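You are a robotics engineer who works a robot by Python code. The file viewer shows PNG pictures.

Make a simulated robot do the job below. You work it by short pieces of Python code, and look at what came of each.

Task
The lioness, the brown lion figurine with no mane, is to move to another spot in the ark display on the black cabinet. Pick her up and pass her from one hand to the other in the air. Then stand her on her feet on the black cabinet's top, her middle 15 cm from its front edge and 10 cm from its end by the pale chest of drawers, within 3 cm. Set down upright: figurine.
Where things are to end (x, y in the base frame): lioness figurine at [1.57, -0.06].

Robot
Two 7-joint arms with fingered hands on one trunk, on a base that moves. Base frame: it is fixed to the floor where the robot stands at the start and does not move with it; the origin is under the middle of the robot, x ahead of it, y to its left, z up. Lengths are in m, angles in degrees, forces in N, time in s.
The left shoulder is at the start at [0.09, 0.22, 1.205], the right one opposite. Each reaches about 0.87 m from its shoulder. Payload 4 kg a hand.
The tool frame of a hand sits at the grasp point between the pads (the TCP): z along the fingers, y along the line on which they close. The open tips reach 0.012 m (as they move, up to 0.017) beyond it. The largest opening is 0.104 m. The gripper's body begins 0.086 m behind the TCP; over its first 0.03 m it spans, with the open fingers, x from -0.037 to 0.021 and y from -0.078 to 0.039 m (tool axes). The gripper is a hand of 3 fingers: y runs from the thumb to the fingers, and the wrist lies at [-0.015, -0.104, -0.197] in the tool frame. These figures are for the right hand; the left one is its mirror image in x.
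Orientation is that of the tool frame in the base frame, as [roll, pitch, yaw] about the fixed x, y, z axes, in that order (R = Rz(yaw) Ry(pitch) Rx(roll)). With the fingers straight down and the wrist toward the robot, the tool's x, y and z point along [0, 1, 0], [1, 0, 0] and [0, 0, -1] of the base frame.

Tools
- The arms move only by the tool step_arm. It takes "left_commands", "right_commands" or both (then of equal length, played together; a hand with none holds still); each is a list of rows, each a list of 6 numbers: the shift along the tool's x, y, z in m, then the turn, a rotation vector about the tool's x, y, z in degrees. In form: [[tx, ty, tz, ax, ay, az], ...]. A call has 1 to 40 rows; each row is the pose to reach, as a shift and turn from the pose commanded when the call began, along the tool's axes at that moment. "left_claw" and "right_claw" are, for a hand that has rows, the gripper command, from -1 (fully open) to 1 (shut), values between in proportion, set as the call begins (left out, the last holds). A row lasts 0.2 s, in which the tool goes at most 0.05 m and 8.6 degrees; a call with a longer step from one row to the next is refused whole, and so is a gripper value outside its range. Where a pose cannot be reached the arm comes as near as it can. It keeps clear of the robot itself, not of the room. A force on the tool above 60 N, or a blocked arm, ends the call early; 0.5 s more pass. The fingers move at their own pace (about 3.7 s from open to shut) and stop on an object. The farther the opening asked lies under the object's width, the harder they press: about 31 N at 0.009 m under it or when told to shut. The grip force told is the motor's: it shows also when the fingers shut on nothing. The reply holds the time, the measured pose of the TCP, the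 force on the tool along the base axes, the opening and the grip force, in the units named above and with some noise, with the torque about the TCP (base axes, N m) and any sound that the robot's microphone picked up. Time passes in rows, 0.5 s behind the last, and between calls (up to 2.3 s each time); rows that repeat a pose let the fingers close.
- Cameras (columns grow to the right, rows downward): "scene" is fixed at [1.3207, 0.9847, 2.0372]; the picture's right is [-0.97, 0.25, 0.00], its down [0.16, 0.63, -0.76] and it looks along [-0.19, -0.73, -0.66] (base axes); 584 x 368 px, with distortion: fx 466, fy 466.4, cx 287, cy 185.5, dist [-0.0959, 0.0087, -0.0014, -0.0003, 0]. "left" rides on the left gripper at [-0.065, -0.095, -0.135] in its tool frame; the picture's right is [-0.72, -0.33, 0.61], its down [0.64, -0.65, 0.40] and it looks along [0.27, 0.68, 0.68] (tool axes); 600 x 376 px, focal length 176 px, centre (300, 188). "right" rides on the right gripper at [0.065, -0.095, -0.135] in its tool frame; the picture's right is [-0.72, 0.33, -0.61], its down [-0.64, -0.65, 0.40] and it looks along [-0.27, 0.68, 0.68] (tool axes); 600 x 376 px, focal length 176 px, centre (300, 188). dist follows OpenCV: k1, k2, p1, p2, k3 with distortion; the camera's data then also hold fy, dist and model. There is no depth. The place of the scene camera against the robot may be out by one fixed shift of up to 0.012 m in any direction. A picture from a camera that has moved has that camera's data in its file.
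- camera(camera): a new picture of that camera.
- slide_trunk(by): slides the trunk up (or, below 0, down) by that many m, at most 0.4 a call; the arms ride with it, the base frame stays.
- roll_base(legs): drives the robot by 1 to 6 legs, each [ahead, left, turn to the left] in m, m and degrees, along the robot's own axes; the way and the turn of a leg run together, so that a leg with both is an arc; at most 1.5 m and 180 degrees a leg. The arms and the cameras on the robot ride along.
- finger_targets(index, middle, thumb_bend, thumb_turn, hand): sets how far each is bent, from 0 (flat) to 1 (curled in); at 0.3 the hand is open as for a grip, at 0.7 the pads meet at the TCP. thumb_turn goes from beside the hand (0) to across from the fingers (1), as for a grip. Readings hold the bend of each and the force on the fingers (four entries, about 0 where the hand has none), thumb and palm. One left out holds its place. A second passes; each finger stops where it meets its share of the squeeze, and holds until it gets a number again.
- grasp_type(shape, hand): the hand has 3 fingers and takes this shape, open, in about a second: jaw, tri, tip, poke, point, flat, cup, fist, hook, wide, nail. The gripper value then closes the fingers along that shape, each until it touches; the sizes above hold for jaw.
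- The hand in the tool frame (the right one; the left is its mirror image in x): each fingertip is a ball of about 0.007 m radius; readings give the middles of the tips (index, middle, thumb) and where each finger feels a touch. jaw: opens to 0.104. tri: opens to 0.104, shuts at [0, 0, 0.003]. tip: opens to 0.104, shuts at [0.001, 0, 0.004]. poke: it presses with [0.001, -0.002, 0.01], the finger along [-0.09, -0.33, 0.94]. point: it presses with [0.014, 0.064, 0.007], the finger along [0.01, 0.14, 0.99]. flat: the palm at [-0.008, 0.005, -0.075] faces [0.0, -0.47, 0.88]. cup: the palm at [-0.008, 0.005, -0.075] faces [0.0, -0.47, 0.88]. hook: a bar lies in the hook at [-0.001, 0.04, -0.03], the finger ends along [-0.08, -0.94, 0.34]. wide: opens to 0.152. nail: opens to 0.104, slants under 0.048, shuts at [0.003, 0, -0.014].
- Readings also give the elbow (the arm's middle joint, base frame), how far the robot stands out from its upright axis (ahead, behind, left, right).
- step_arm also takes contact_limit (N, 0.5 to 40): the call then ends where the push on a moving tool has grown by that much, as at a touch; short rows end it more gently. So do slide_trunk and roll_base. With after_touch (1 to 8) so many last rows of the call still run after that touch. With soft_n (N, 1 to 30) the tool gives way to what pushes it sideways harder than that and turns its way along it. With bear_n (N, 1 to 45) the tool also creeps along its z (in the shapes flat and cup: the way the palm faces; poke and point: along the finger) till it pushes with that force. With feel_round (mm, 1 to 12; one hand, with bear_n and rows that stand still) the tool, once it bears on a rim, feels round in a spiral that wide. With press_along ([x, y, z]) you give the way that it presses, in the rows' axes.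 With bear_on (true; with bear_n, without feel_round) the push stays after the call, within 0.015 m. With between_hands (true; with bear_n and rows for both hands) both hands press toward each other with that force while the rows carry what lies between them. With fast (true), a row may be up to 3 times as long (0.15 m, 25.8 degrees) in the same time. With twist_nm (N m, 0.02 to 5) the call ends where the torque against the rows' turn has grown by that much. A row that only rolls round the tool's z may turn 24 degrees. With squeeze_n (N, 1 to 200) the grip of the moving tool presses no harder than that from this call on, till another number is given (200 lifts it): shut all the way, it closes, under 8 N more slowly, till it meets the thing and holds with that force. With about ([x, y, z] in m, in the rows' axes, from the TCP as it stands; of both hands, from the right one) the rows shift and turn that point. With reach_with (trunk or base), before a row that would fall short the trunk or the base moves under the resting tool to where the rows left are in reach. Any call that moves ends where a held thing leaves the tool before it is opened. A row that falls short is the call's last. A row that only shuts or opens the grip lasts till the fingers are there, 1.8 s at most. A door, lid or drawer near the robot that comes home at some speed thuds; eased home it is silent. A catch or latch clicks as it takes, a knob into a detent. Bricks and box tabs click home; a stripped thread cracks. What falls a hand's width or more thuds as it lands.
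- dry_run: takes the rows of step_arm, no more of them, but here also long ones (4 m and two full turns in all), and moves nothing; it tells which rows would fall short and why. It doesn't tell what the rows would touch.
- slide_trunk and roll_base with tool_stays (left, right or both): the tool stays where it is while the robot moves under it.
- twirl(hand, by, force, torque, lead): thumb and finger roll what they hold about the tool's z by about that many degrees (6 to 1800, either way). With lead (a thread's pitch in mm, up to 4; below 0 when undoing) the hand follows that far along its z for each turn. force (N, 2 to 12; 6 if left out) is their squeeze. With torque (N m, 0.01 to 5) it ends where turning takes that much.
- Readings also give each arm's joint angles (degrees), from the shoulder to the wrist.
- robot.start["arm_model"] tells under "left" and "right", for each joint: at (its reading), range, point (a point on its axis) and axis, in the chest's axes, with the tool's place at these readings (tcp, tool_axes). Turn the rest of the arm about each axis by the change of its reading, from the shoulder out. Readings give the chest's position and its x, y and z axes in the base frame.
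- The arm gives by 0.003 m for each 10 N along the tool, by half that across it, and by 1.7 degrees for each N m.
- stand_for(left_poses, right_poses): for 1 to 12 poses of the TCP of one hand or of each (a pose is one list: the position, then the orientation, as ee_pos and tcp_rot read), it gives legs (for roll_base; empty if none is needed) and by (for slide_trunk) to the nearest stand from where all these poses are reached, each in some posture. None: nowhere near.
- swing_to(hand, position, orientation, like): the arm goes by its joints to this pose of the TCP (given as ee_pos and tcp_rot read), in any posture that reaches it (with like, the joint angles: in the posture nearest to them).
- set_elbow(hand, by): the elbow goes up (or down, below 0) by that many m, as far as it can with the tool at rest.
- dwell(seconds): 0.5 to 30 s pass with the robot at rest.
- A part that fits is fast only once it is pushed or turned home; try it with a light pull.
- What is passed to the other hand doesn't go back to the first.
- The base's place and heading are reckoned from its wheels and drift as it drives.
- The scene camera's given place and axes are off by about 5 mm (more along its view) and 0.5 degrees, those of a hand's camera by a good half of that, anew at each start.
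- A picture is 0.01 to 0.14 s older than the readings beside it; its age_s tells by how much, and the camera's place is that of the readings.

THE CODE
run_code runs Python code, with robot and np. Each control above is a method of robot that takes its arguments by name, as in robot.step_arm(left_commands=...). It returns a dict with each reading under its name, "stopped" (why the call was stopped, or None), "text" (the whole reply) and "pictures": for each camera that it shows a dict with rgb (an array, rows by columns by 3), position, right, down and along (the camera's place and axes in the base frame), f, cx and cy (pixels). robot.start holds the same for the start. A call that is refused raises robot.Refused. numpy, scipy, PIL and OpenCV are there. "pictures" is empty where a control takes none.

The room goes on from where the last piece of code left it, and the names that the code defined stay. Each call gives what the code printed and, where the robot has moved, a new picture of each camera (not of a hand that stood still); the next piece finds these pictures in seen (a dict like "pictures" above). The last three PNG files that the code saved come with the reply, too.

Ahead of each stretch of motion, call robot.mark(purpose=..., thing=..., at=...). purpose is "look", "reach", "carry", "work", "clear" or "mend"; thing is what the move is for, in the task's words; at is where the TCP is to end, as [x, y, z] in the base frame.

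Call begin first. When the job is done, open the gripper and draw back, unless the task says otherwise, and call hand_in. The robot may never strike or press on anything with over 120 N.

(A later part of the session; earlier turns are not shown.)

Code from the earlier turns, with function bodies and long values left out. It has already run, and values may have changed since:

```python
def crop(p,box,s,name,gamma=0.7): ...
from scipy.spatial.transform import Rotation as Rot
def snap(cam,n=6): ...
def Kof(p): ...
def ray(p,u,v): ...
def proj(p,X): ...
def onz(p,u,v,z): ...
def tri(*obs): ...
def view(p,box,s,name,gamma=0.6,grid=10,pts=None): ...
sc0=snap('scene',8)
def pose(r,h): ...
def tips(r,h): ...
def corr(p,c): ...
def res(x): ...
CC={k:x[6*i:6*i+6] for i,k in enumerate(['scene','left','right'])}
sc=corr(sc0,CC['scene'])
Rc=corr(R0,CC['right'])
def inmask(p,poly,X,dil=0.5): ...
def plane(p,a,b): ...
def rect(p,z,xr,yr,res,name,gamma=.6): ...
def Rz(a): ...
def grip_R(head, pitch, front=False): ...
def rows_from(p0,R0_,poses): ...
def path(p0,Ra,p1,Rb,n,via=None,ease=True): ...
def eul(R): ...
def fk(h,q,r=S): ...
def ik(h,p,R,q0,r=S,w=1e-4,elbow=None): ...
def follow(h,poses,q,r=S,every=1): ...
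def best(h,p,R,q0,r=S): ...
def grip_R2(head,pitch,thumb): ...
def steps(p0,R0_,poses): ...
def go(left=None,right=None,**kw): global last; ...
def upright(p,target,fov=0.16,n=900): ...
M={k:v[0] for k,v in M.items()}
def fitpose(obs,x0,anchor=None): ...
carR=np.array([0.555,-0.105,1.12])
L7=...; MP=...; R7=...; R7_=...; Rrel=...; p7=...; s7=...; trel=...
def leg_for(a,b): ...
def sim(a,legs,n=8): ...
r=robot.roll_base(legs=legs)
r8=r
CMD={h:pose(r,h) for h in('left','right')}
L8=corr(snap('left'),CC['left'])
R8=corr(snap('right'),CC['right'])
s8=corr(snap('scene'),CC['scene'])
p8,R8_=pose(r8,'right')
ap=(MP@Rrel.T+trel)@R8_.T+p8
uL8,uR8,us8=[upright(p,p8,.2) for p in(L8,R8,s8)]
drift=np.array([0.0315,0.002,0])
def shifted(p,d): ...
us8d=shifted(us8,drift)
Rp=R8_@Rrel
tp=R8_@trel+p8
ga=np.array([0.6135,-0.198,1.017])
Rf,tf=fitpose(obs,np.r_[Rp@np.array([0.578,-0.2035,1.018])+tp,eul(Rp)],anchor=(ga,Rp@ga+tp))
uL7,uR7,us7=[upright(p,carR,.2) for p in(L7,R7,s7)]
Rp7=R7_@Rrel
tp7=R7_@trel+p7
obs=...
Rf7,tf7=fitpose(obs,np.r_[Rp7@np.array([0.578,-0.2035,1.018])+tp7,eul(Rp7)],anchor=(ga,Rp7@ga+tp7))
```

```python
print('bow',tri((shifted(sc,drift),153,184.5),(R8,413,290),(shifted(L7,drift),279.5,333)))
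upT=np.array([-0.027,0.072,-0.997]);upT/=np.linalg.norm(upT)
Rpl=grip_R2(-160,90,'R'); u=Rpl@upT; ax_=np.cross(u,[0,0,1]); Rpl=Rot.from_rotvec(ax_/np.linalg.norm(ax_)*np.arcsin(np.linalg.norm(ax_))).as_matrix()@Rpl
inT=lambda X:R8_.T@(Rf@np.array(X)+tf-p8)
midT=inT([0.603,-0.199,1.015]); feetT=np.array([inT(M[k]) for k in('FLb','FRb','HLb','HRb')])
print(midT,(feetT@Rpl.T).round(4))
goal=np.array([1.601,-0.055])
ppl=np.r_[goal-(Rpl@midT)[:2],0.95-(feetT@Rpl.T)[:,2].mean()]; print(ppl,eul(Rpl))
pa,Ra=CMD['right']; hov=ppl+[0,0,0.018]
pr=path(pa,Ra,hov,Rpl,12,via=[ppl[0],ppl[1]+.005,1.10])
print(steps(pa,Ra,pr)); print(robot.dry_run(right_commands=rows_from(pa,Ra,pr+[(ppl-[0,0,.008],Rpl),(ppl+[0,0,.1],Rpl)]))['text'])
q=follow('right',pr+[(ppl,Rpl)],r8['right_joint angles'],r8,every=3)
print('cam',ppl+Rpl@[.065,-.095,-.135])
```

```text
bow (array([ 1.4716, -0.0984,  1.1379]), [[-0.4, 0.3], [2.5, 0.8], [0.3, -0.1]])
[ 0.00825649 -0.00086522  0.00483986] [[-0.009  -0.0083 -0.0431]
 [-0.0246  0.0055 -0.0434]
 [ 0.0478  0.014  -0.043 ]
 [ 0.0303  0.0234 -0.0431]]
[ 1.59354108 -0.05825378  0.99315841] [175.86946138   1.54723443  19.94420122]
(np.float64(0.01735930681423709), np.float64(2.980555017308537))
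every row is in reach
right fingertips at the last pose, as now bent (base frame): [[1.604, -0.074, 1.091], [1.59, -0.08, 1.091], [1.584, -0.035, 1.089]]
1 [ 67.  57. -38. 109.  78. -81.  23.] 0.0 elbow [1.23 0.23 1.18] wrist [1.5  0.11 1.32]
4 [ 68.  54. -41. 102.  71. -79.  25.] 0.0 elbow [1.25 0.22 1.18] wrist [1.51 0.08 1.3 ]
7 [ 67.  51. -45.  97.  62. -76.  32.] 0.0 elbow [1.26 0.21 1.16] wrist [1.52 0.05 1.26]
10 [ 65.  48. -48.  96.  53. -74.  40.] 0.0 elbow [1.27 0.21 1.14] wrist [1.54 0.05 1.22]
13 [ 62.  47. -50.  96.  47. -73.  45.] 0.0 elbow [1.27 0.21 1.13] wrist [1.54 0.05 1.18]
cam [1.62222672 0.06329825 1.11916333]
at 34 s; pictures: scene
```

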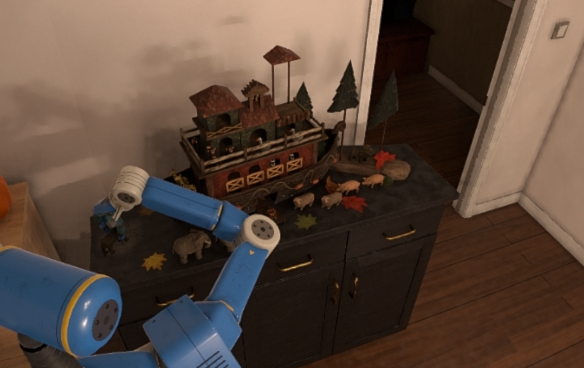

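```python
robot.mark(purpose='carry',thing='lioness figurine',at=ppl.tolist())
r=go(right=pr); r9=r
def brief(r,h='right'):
    print('stopped',r['stopped'])
    for k in r:
        if k.startswith(h+'_') or 'sound' in k: print(k,r[k])
brief(r)
L9=corr(snap('left'),CC['left']); R9=corr(snap('right'),CC['right']); s9=shifted(corr(snap('scene'),CC['scene']),drift)
p9,R9_=pose(r,'right'); ap=np.vstack([feetT,midT])@R9_.T+p9; print(ap.round(4))
uL9,uR9,us9=[upright(p,[1.6,-.055,1.0],.2) for p in(L9,R9,s9)]
for p,n in((uL9,'a'),(uR9,'b'),(us9,'c')):
    view(p,(0,0,900,900),1,n+'.png',gamma=.5,grid=100,pts=np.vstack([ap,tips(r,'right')]))
```

```text
stopped None
right_ee_pos [1.5927, -0.0587, 1.0097]
right_tcp_rot [175.5, 1.5, 20.0]
right_contact_force [-0.4, 0.1, -0.8]
right_moment [-0.01, 0.01, -0.01]
right_opening 0.0248
right_finger_force 16.0
right_shape jaw
right_bend [0.62, 0.6, 0.58, 1.0]
right_finger forces [9.4, 6.5, 0.0, 0.0, 16.0, 0.0]
right_fingertips [[0.0055, 0.0184, 0.0037], [-0.0106, 0.0193, 0.0047], [-0.0003, -0.0247, 0.0031]]
right_touch [[0.0059, 0.0143, 0.0049], [-0.0089, 0.0152, 0.0044], [-0.0003, -0.0201, 0.003]]
right_joint angles [62.7, 47.0, -48.3, 97.0, 47.6, -74.6, 44.9]
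right_elbow [1.2718, 0.2136, 1.1296]
[[ 1.5839 -0.0673  0.9666]
 [ 1.5683 -0.0535  0.9662]
 [ 1.6406 -0.0449  0.9668]
 [ 1.6231 -0.0356  0.9665]
 [ 1.6002 -0.0555  1.0046]]
at 38 s; pictures: scene, right, a.png, b.png, c.png
```

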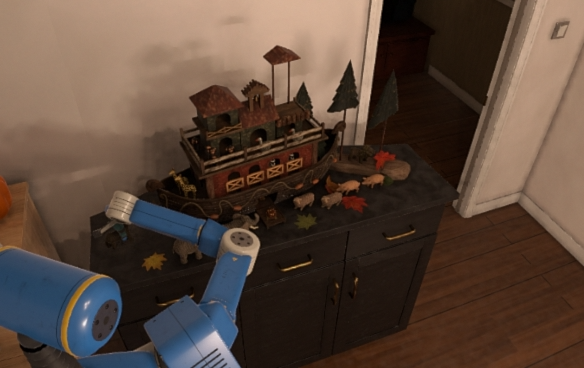

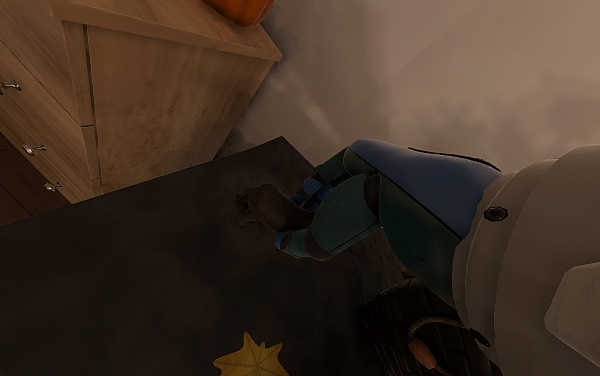

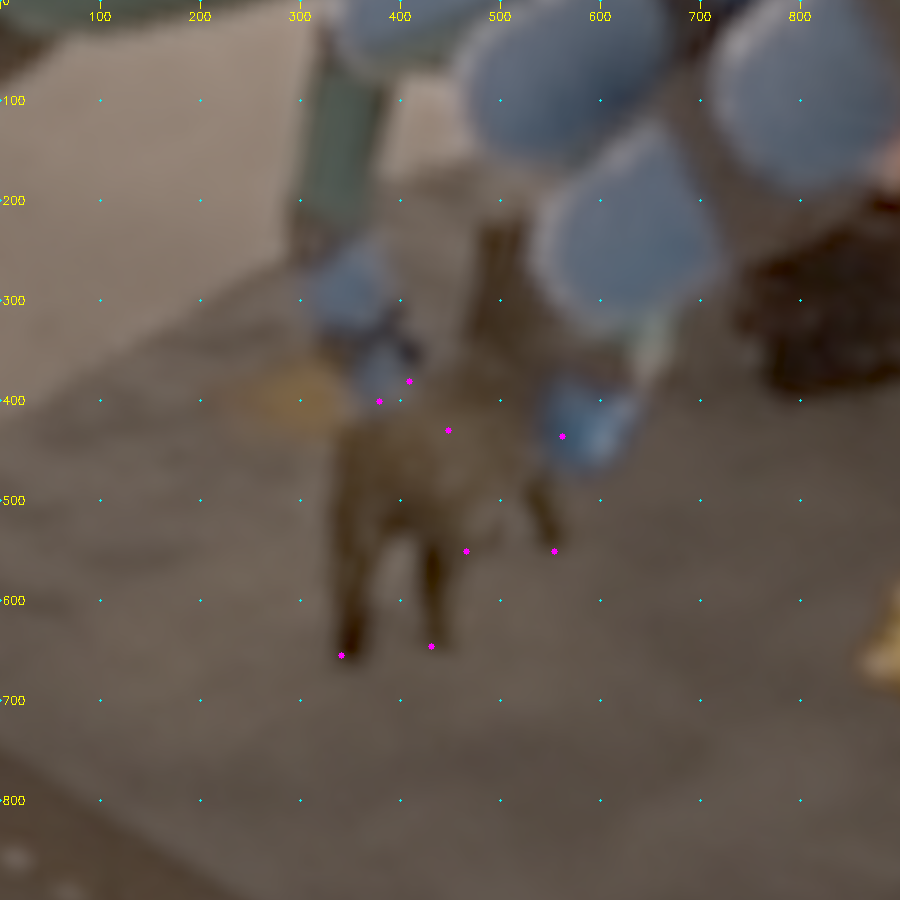

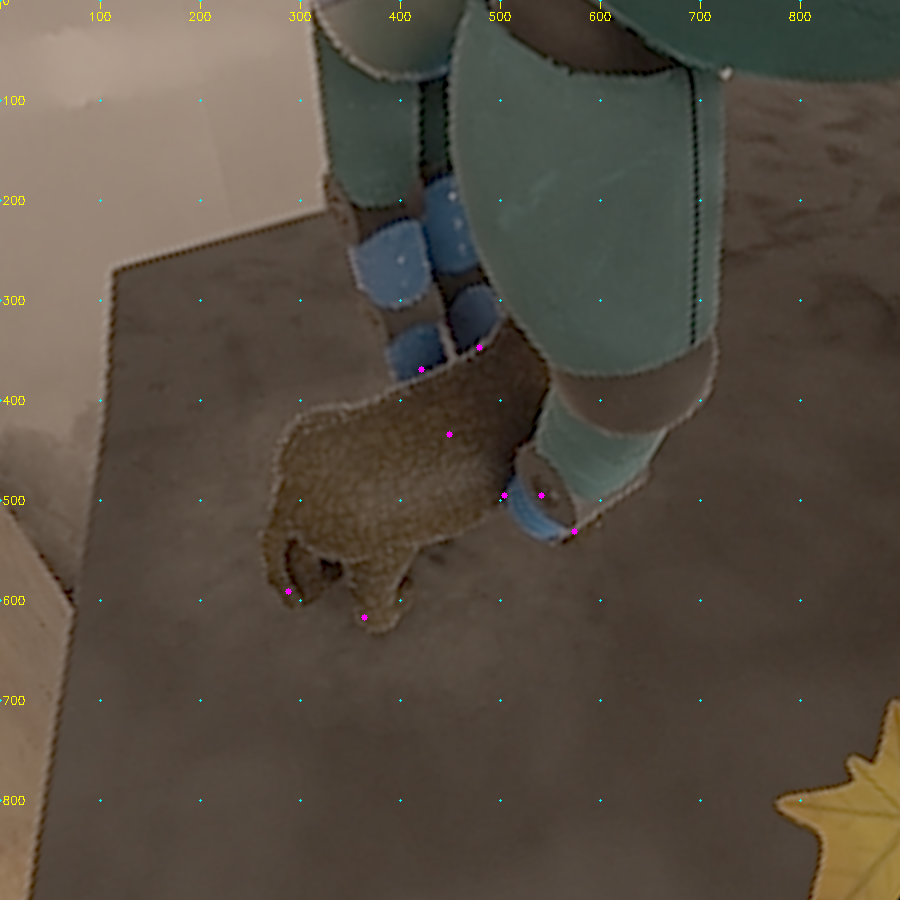

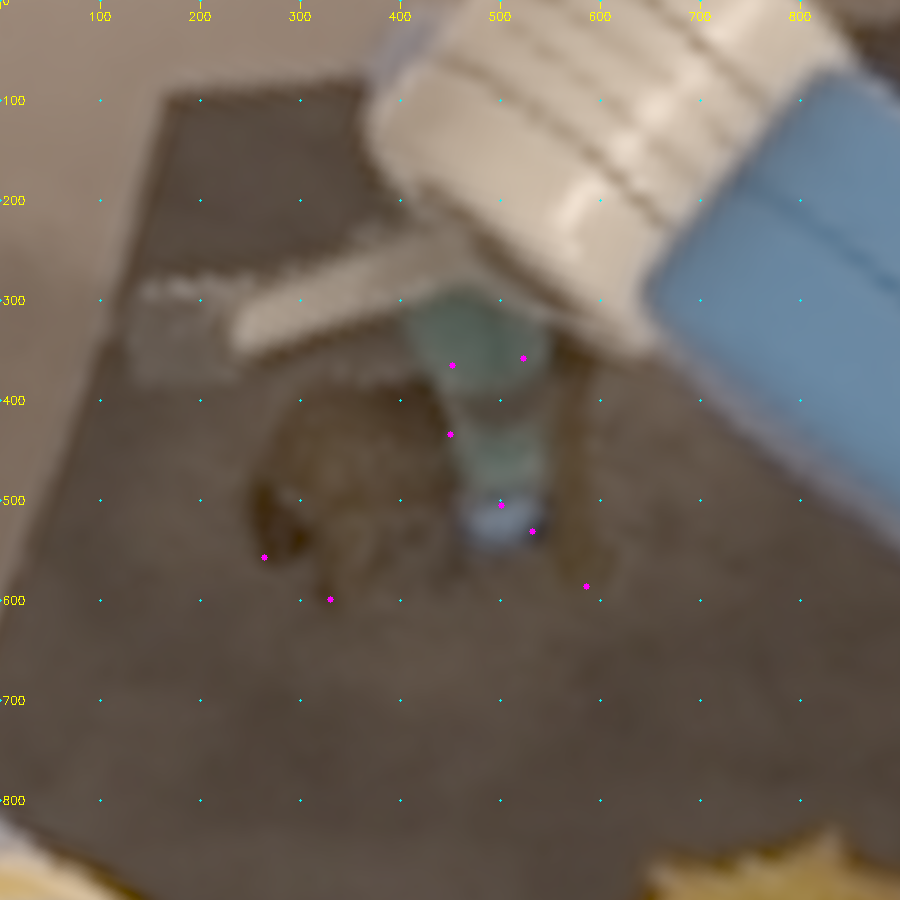

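```python
pa,Ra=CMD['right']
dz=[.004,.008,.011]+list(np.arange(.0125,.0255,.0012))
r=go(right=[(pa-[0,0,d],Ra) for d in dz],contact_limit=2.5); brief(r); r10=r
L10=corr(snap('left'),CC['left']); R10=corr(snap('right'),CC['right'])
p10,R10_=pose(r,'right'); ap=np.vstack([feetT,midT])@R10_.T+p10; print(ap.round(4))
for p,n in((L10,'a'),(R10,'b')):
    view(upright(p,[1.6,-.055,0.99],.2),(0,0,900,900),1,n+'.png',gamma=.5,grid=100,pts=np.vstack([ap,tips(r,'right')]))
```

```text
stopped stopped in row 12 (right hand): the force on the tool changed by as much as was asked; the commanded pose now lies on the row's line, as far along as the tool got
right_ee_pos [1.5928, -0.058, 0.9935]
right_tcp_rot [175.5, 1.3, 20.0]
right_contact_force [-0.3, 0.1, -0.7]
right_moment [0.01, -0.01, 0.03]
right_opening 0.0254
right_finger_force 16.1
right_shape jaw
right_bend [0.62, 0.61, 0.58, 1.0]
right_finger forces [10.2, 6.2, 0.0, 0.1, 15.6, 0.1]
right_fingertips [[0.0055, 0.0184, 0.0037], [-0.0113, 0.0188, 0.0044], [0.0016, -0.0251, 0.0022]]
right_touch [[0.0063, 0.0137, 0.0047], [-0.0094, 0.014, 0.0032], [0.0016, -0.0199, 0.0017]]
right_joint angles [61.0, 46.7, -48.8, 97.0, 46.2, -73.2, 45.2]
right_elbow [1.2715, 0.214, 1.123]
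[[ 1.5841 -0.0665  0.9503]
 [ 1.5685 -0.0527  0.9499]
 [ 1.6409 -0.0442  0.9507]
 [ 1.6233 -0.0348  0.9505]
 [ 1.6003 -0.0548  0.9884]]
at 41 s; pictures: scene, right, a.png, b.png
```

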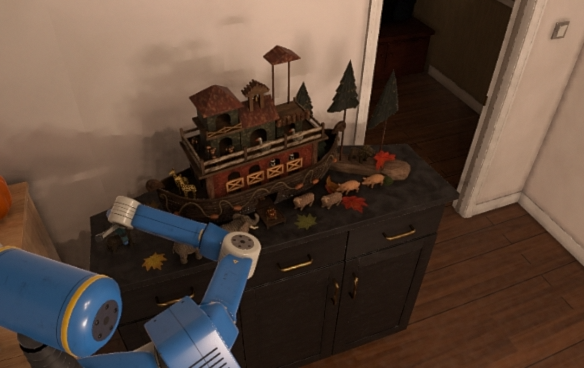

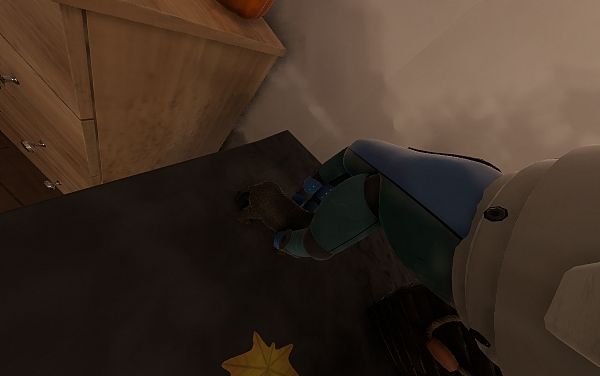

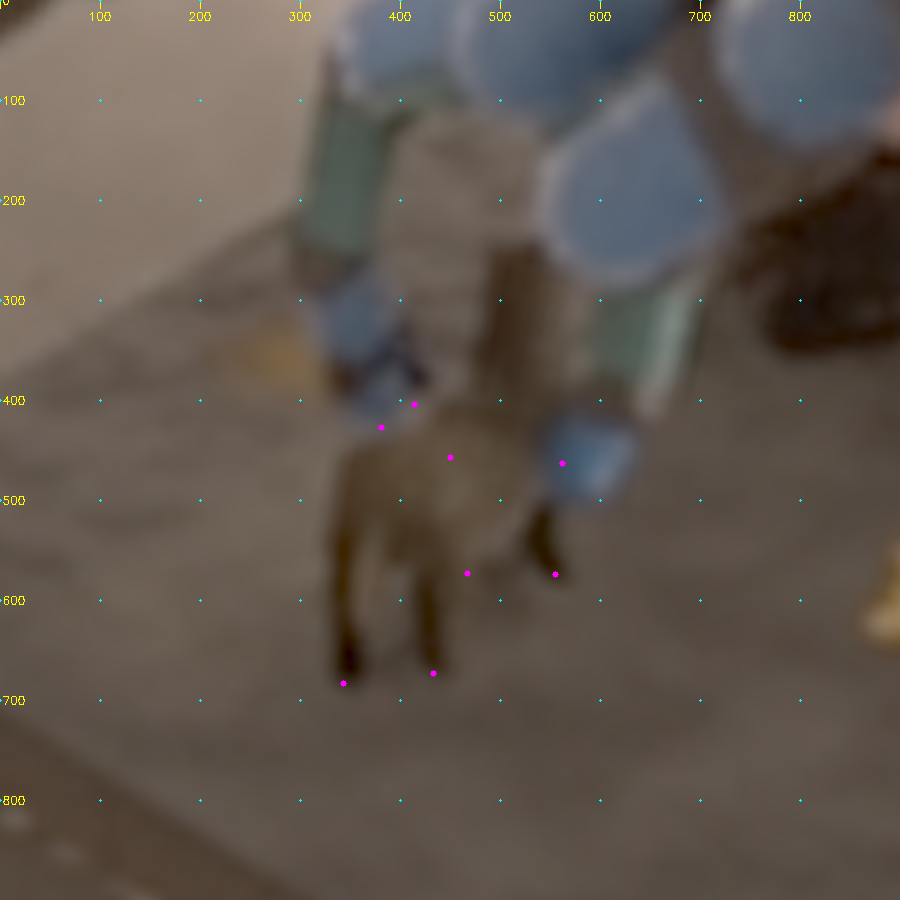

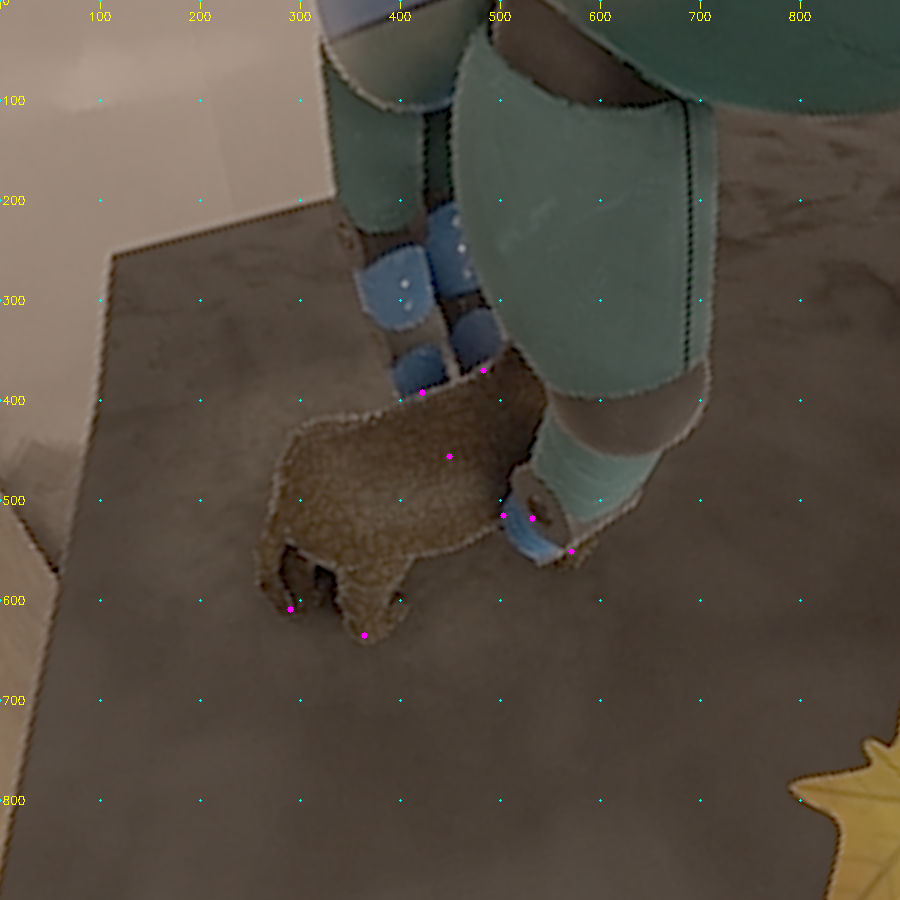

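```python
pa,Ra=CMD['right']; up=pa+[0,0.002,0.07]; end=np.array([1.585,0.08,1.15]); Rend=grip_R2(-140,90,'R')
pr=[(pa,Ra)]*6+[(pa+(up-pa)*s,Ra) for s in(.12,.35,.65,1)]+path(up,Ra,end,Rend,7,via=up+[0,0.005,.06],ease=False)
print(steps(pa,Ra,pr)); d=robot.dry_run(right_commands=rows_from(pa,Ra,pr)); print(d['text'])
if 'every row' in d['text']:
    robot.mark(purpose='clear',thing='lioness figurine',at=end.tolist())
    r=go(right=pr,right_claw=-0.5); brief(r); r11=r
    L11=corr(snap('left'),CC['left']); R11=corr(snap('right'),CC['right']); s11=corr(snap('scene',8),CC['scene'])
    uL11,uR11,us11=[upright(p,[1.6,-.055,0.99],.2) for p in(L11,R11,shifted(s11,drift))]
    for p,n in((uL11,'a'),(uR11,'b'),(us11,'c')):
        view(p,(0,0,900,900),1,n+'.png',gamma=.5,grid=100,pts=ap)
```

```text
(np.float64(0.03588104629952313), np.float64(2.926563355773955))
every row is in reach
right fingertips at the last pose, as now bent (base frame): [[1.602, 0.069, 1.146], [1.59, 0.057, 1.146], [1.571, 0.099, 1.147]]
stopped None
right_ee_pos [1.5865, 0.0804, 1.1542]
right_tcp_rot [-179.5, 0.3, 39.8]
right_contact_force [0.6, 0.3, -0.1]
right_moment [0.0, -0.02, -0.03]
right_opening 0.0782
right_finger_force 0.2
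right_shape jaw
right_bend [0.4, 0.4, 0.4, 0.99]
right_finger forces [0.0, 0.1, 0.0, 0.0, 0.0, 0.1]
right_fingertips [[0.0056, 0.0462, 0.0044], [-0.0112, 0.0451, 0.0031], [0.0, -0.0472, 0.0028]]
right_joint angles [70.6, 57.2, -35.2, 115.5, 76.6, -89.0, 36.4]
right_elbow [1.2352, 0.2184, 1.2011]
at 46 s; pictures: scene, right, a.png, b.png, c.png
```

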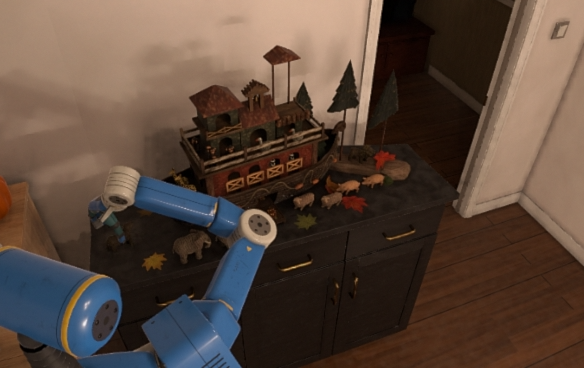

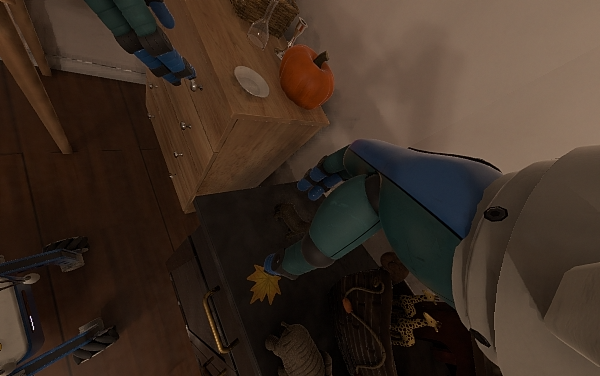

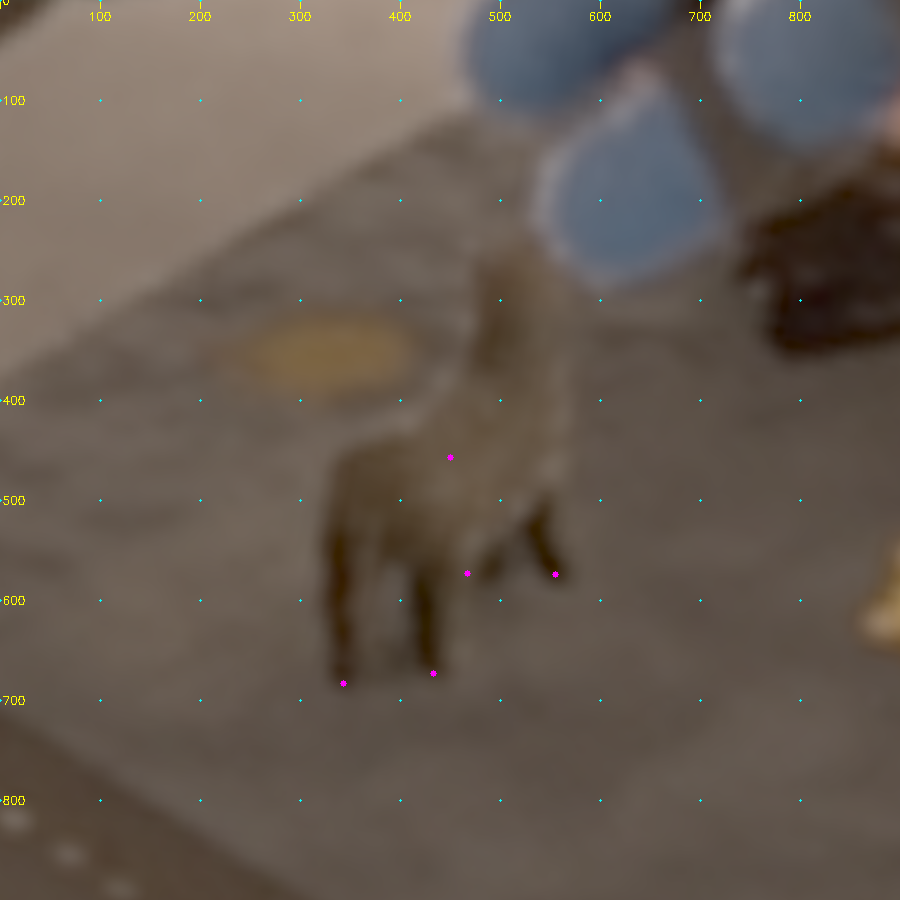

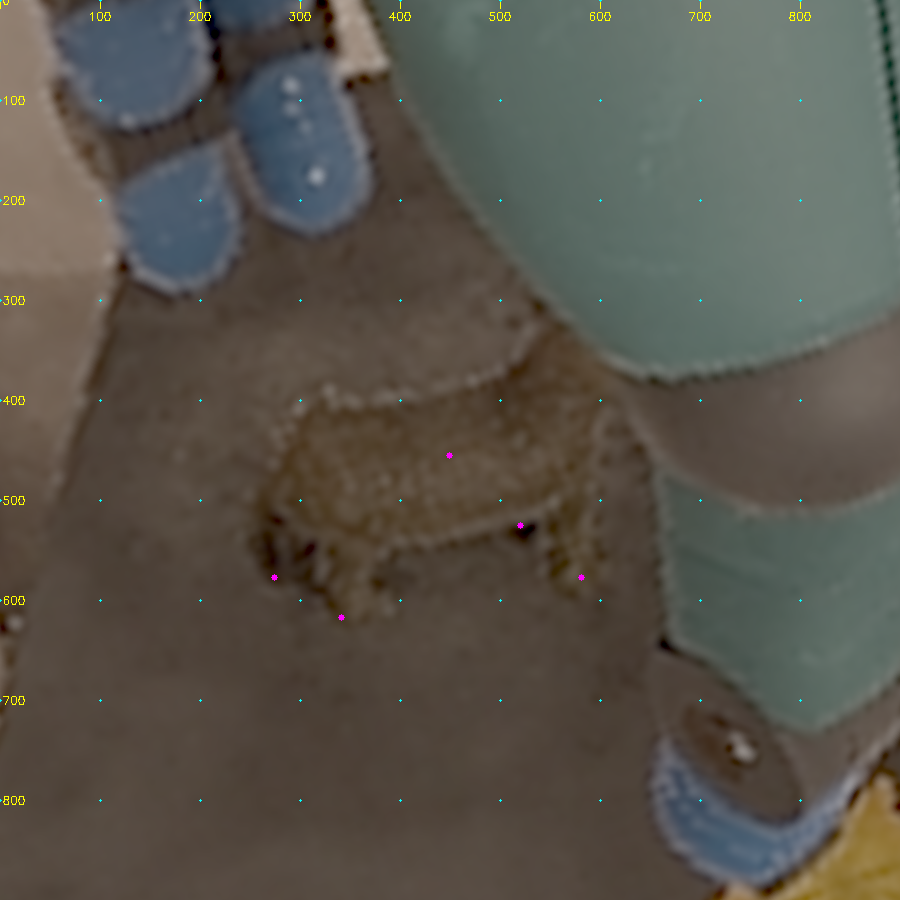

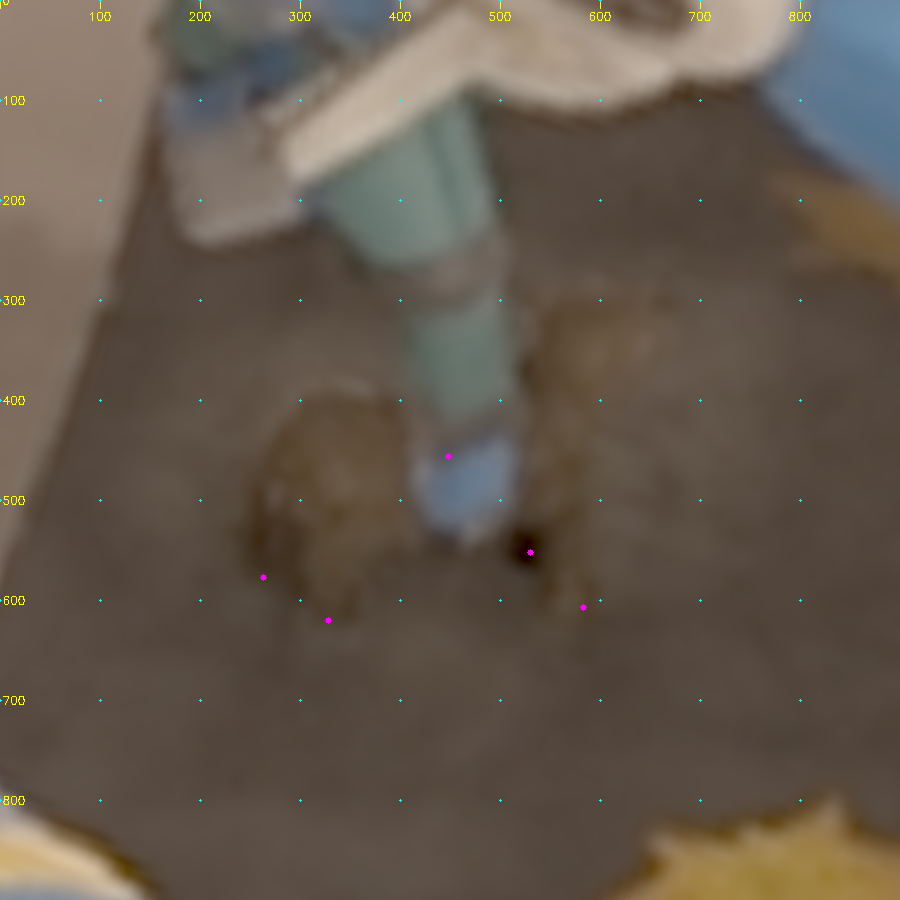

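```python
m=ap[-1][:2]
def dist(p,a,b): a=np.array(a);b=np.array(b);t=(b-a)/np.linalg.norm(b-a);v=p-a;return abs(t[0]*v[1]-t[1]*v[0])
print('front',dist(m,(1.43,0.079),(1.693,0.109)),'end',dist(m,(1.693,0.109),(1.708,-0.213)),'base frame',m-drift[:2])
view(sc0,(120,40,460,300),4,'a.png',grid=20); view(s11,(120,40,460,300),4,'b.png',grid=20); view(R11,(230,230,460,376),5,'c.png',grid=20,gamma=.45)
```

```text
front 0.15219851824826136 end 0.10023280881974031 base frame [ 1.56878712 -0.05676111]
at 46 s; pictures: a.png, b.png, c.png
```

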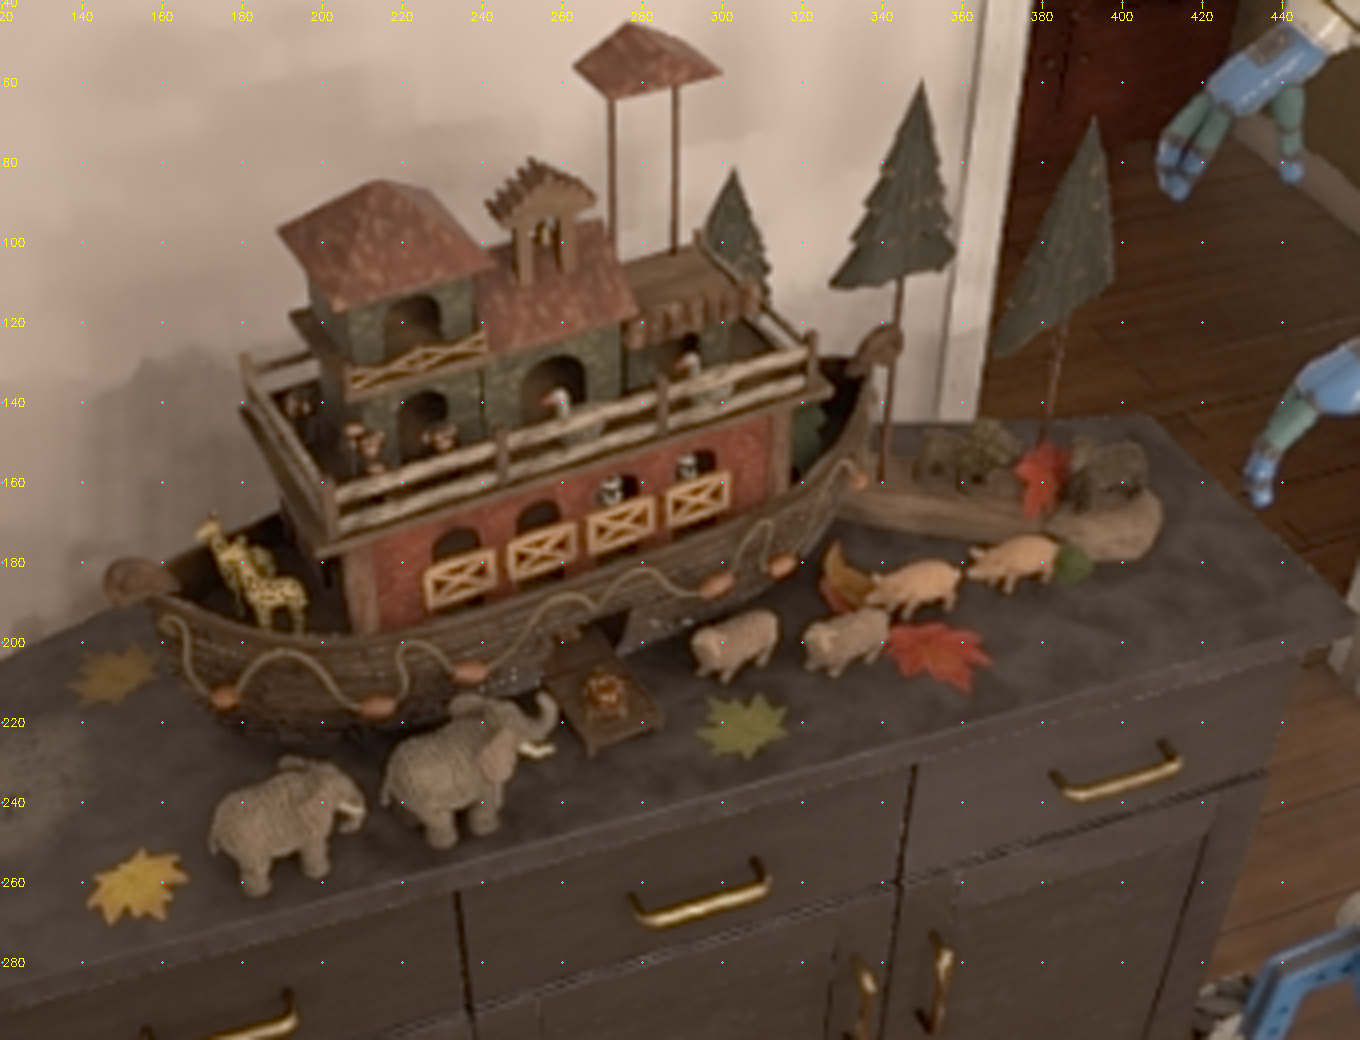

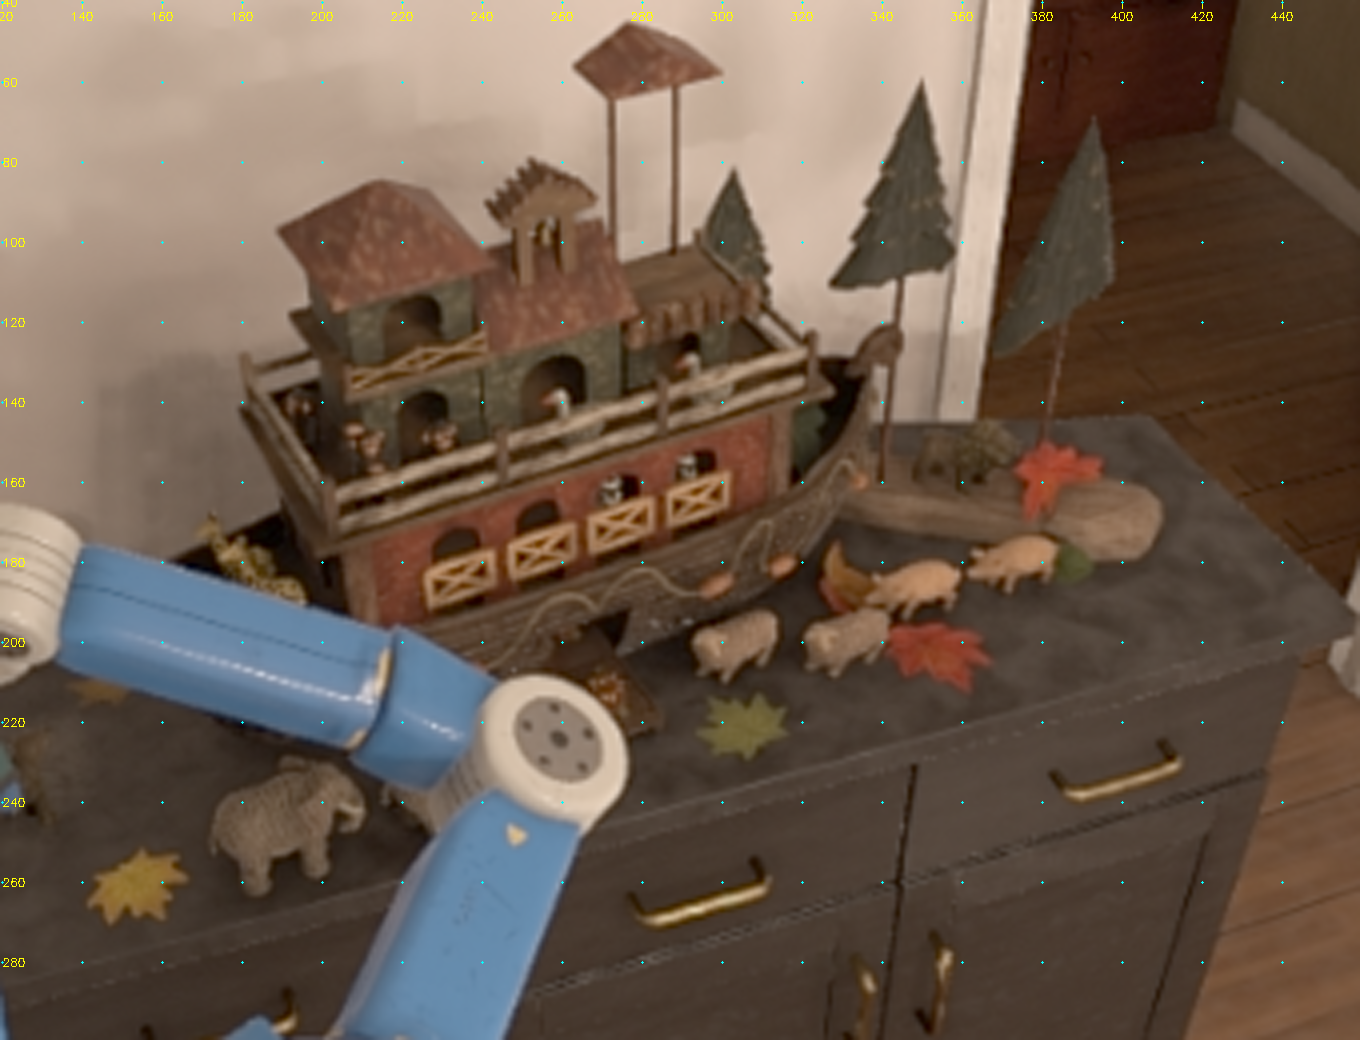

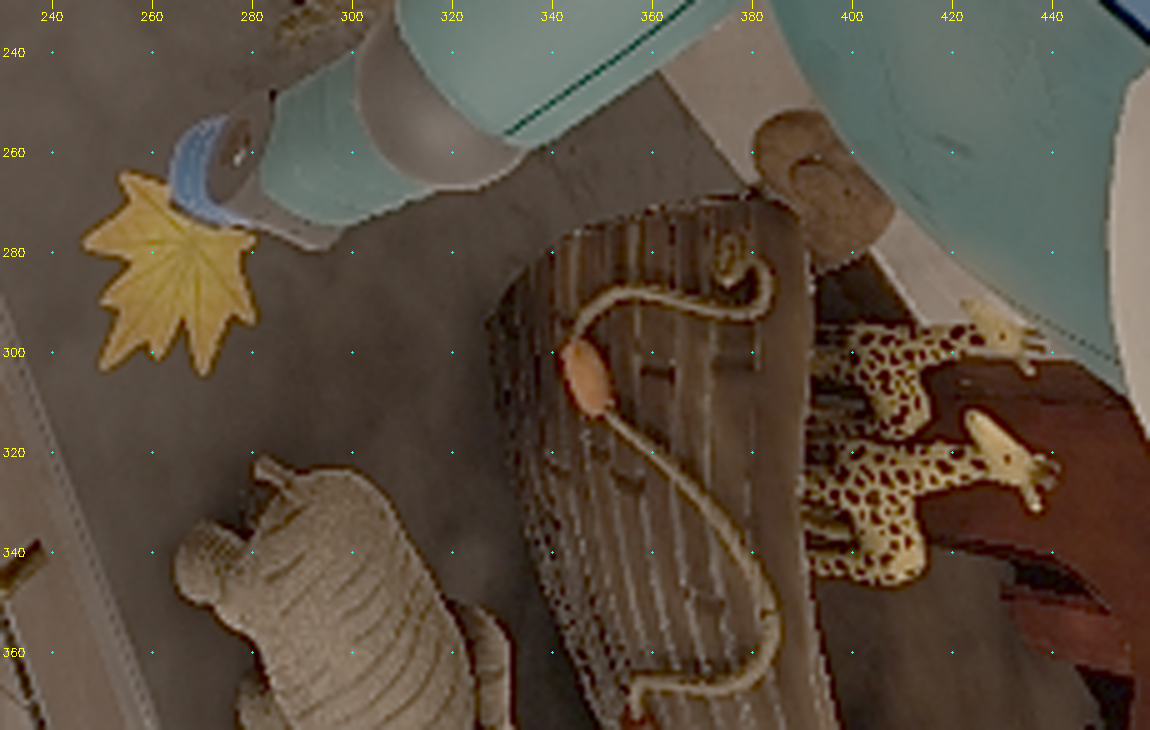

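Request:
hand_in()

```text
Handed in.
```

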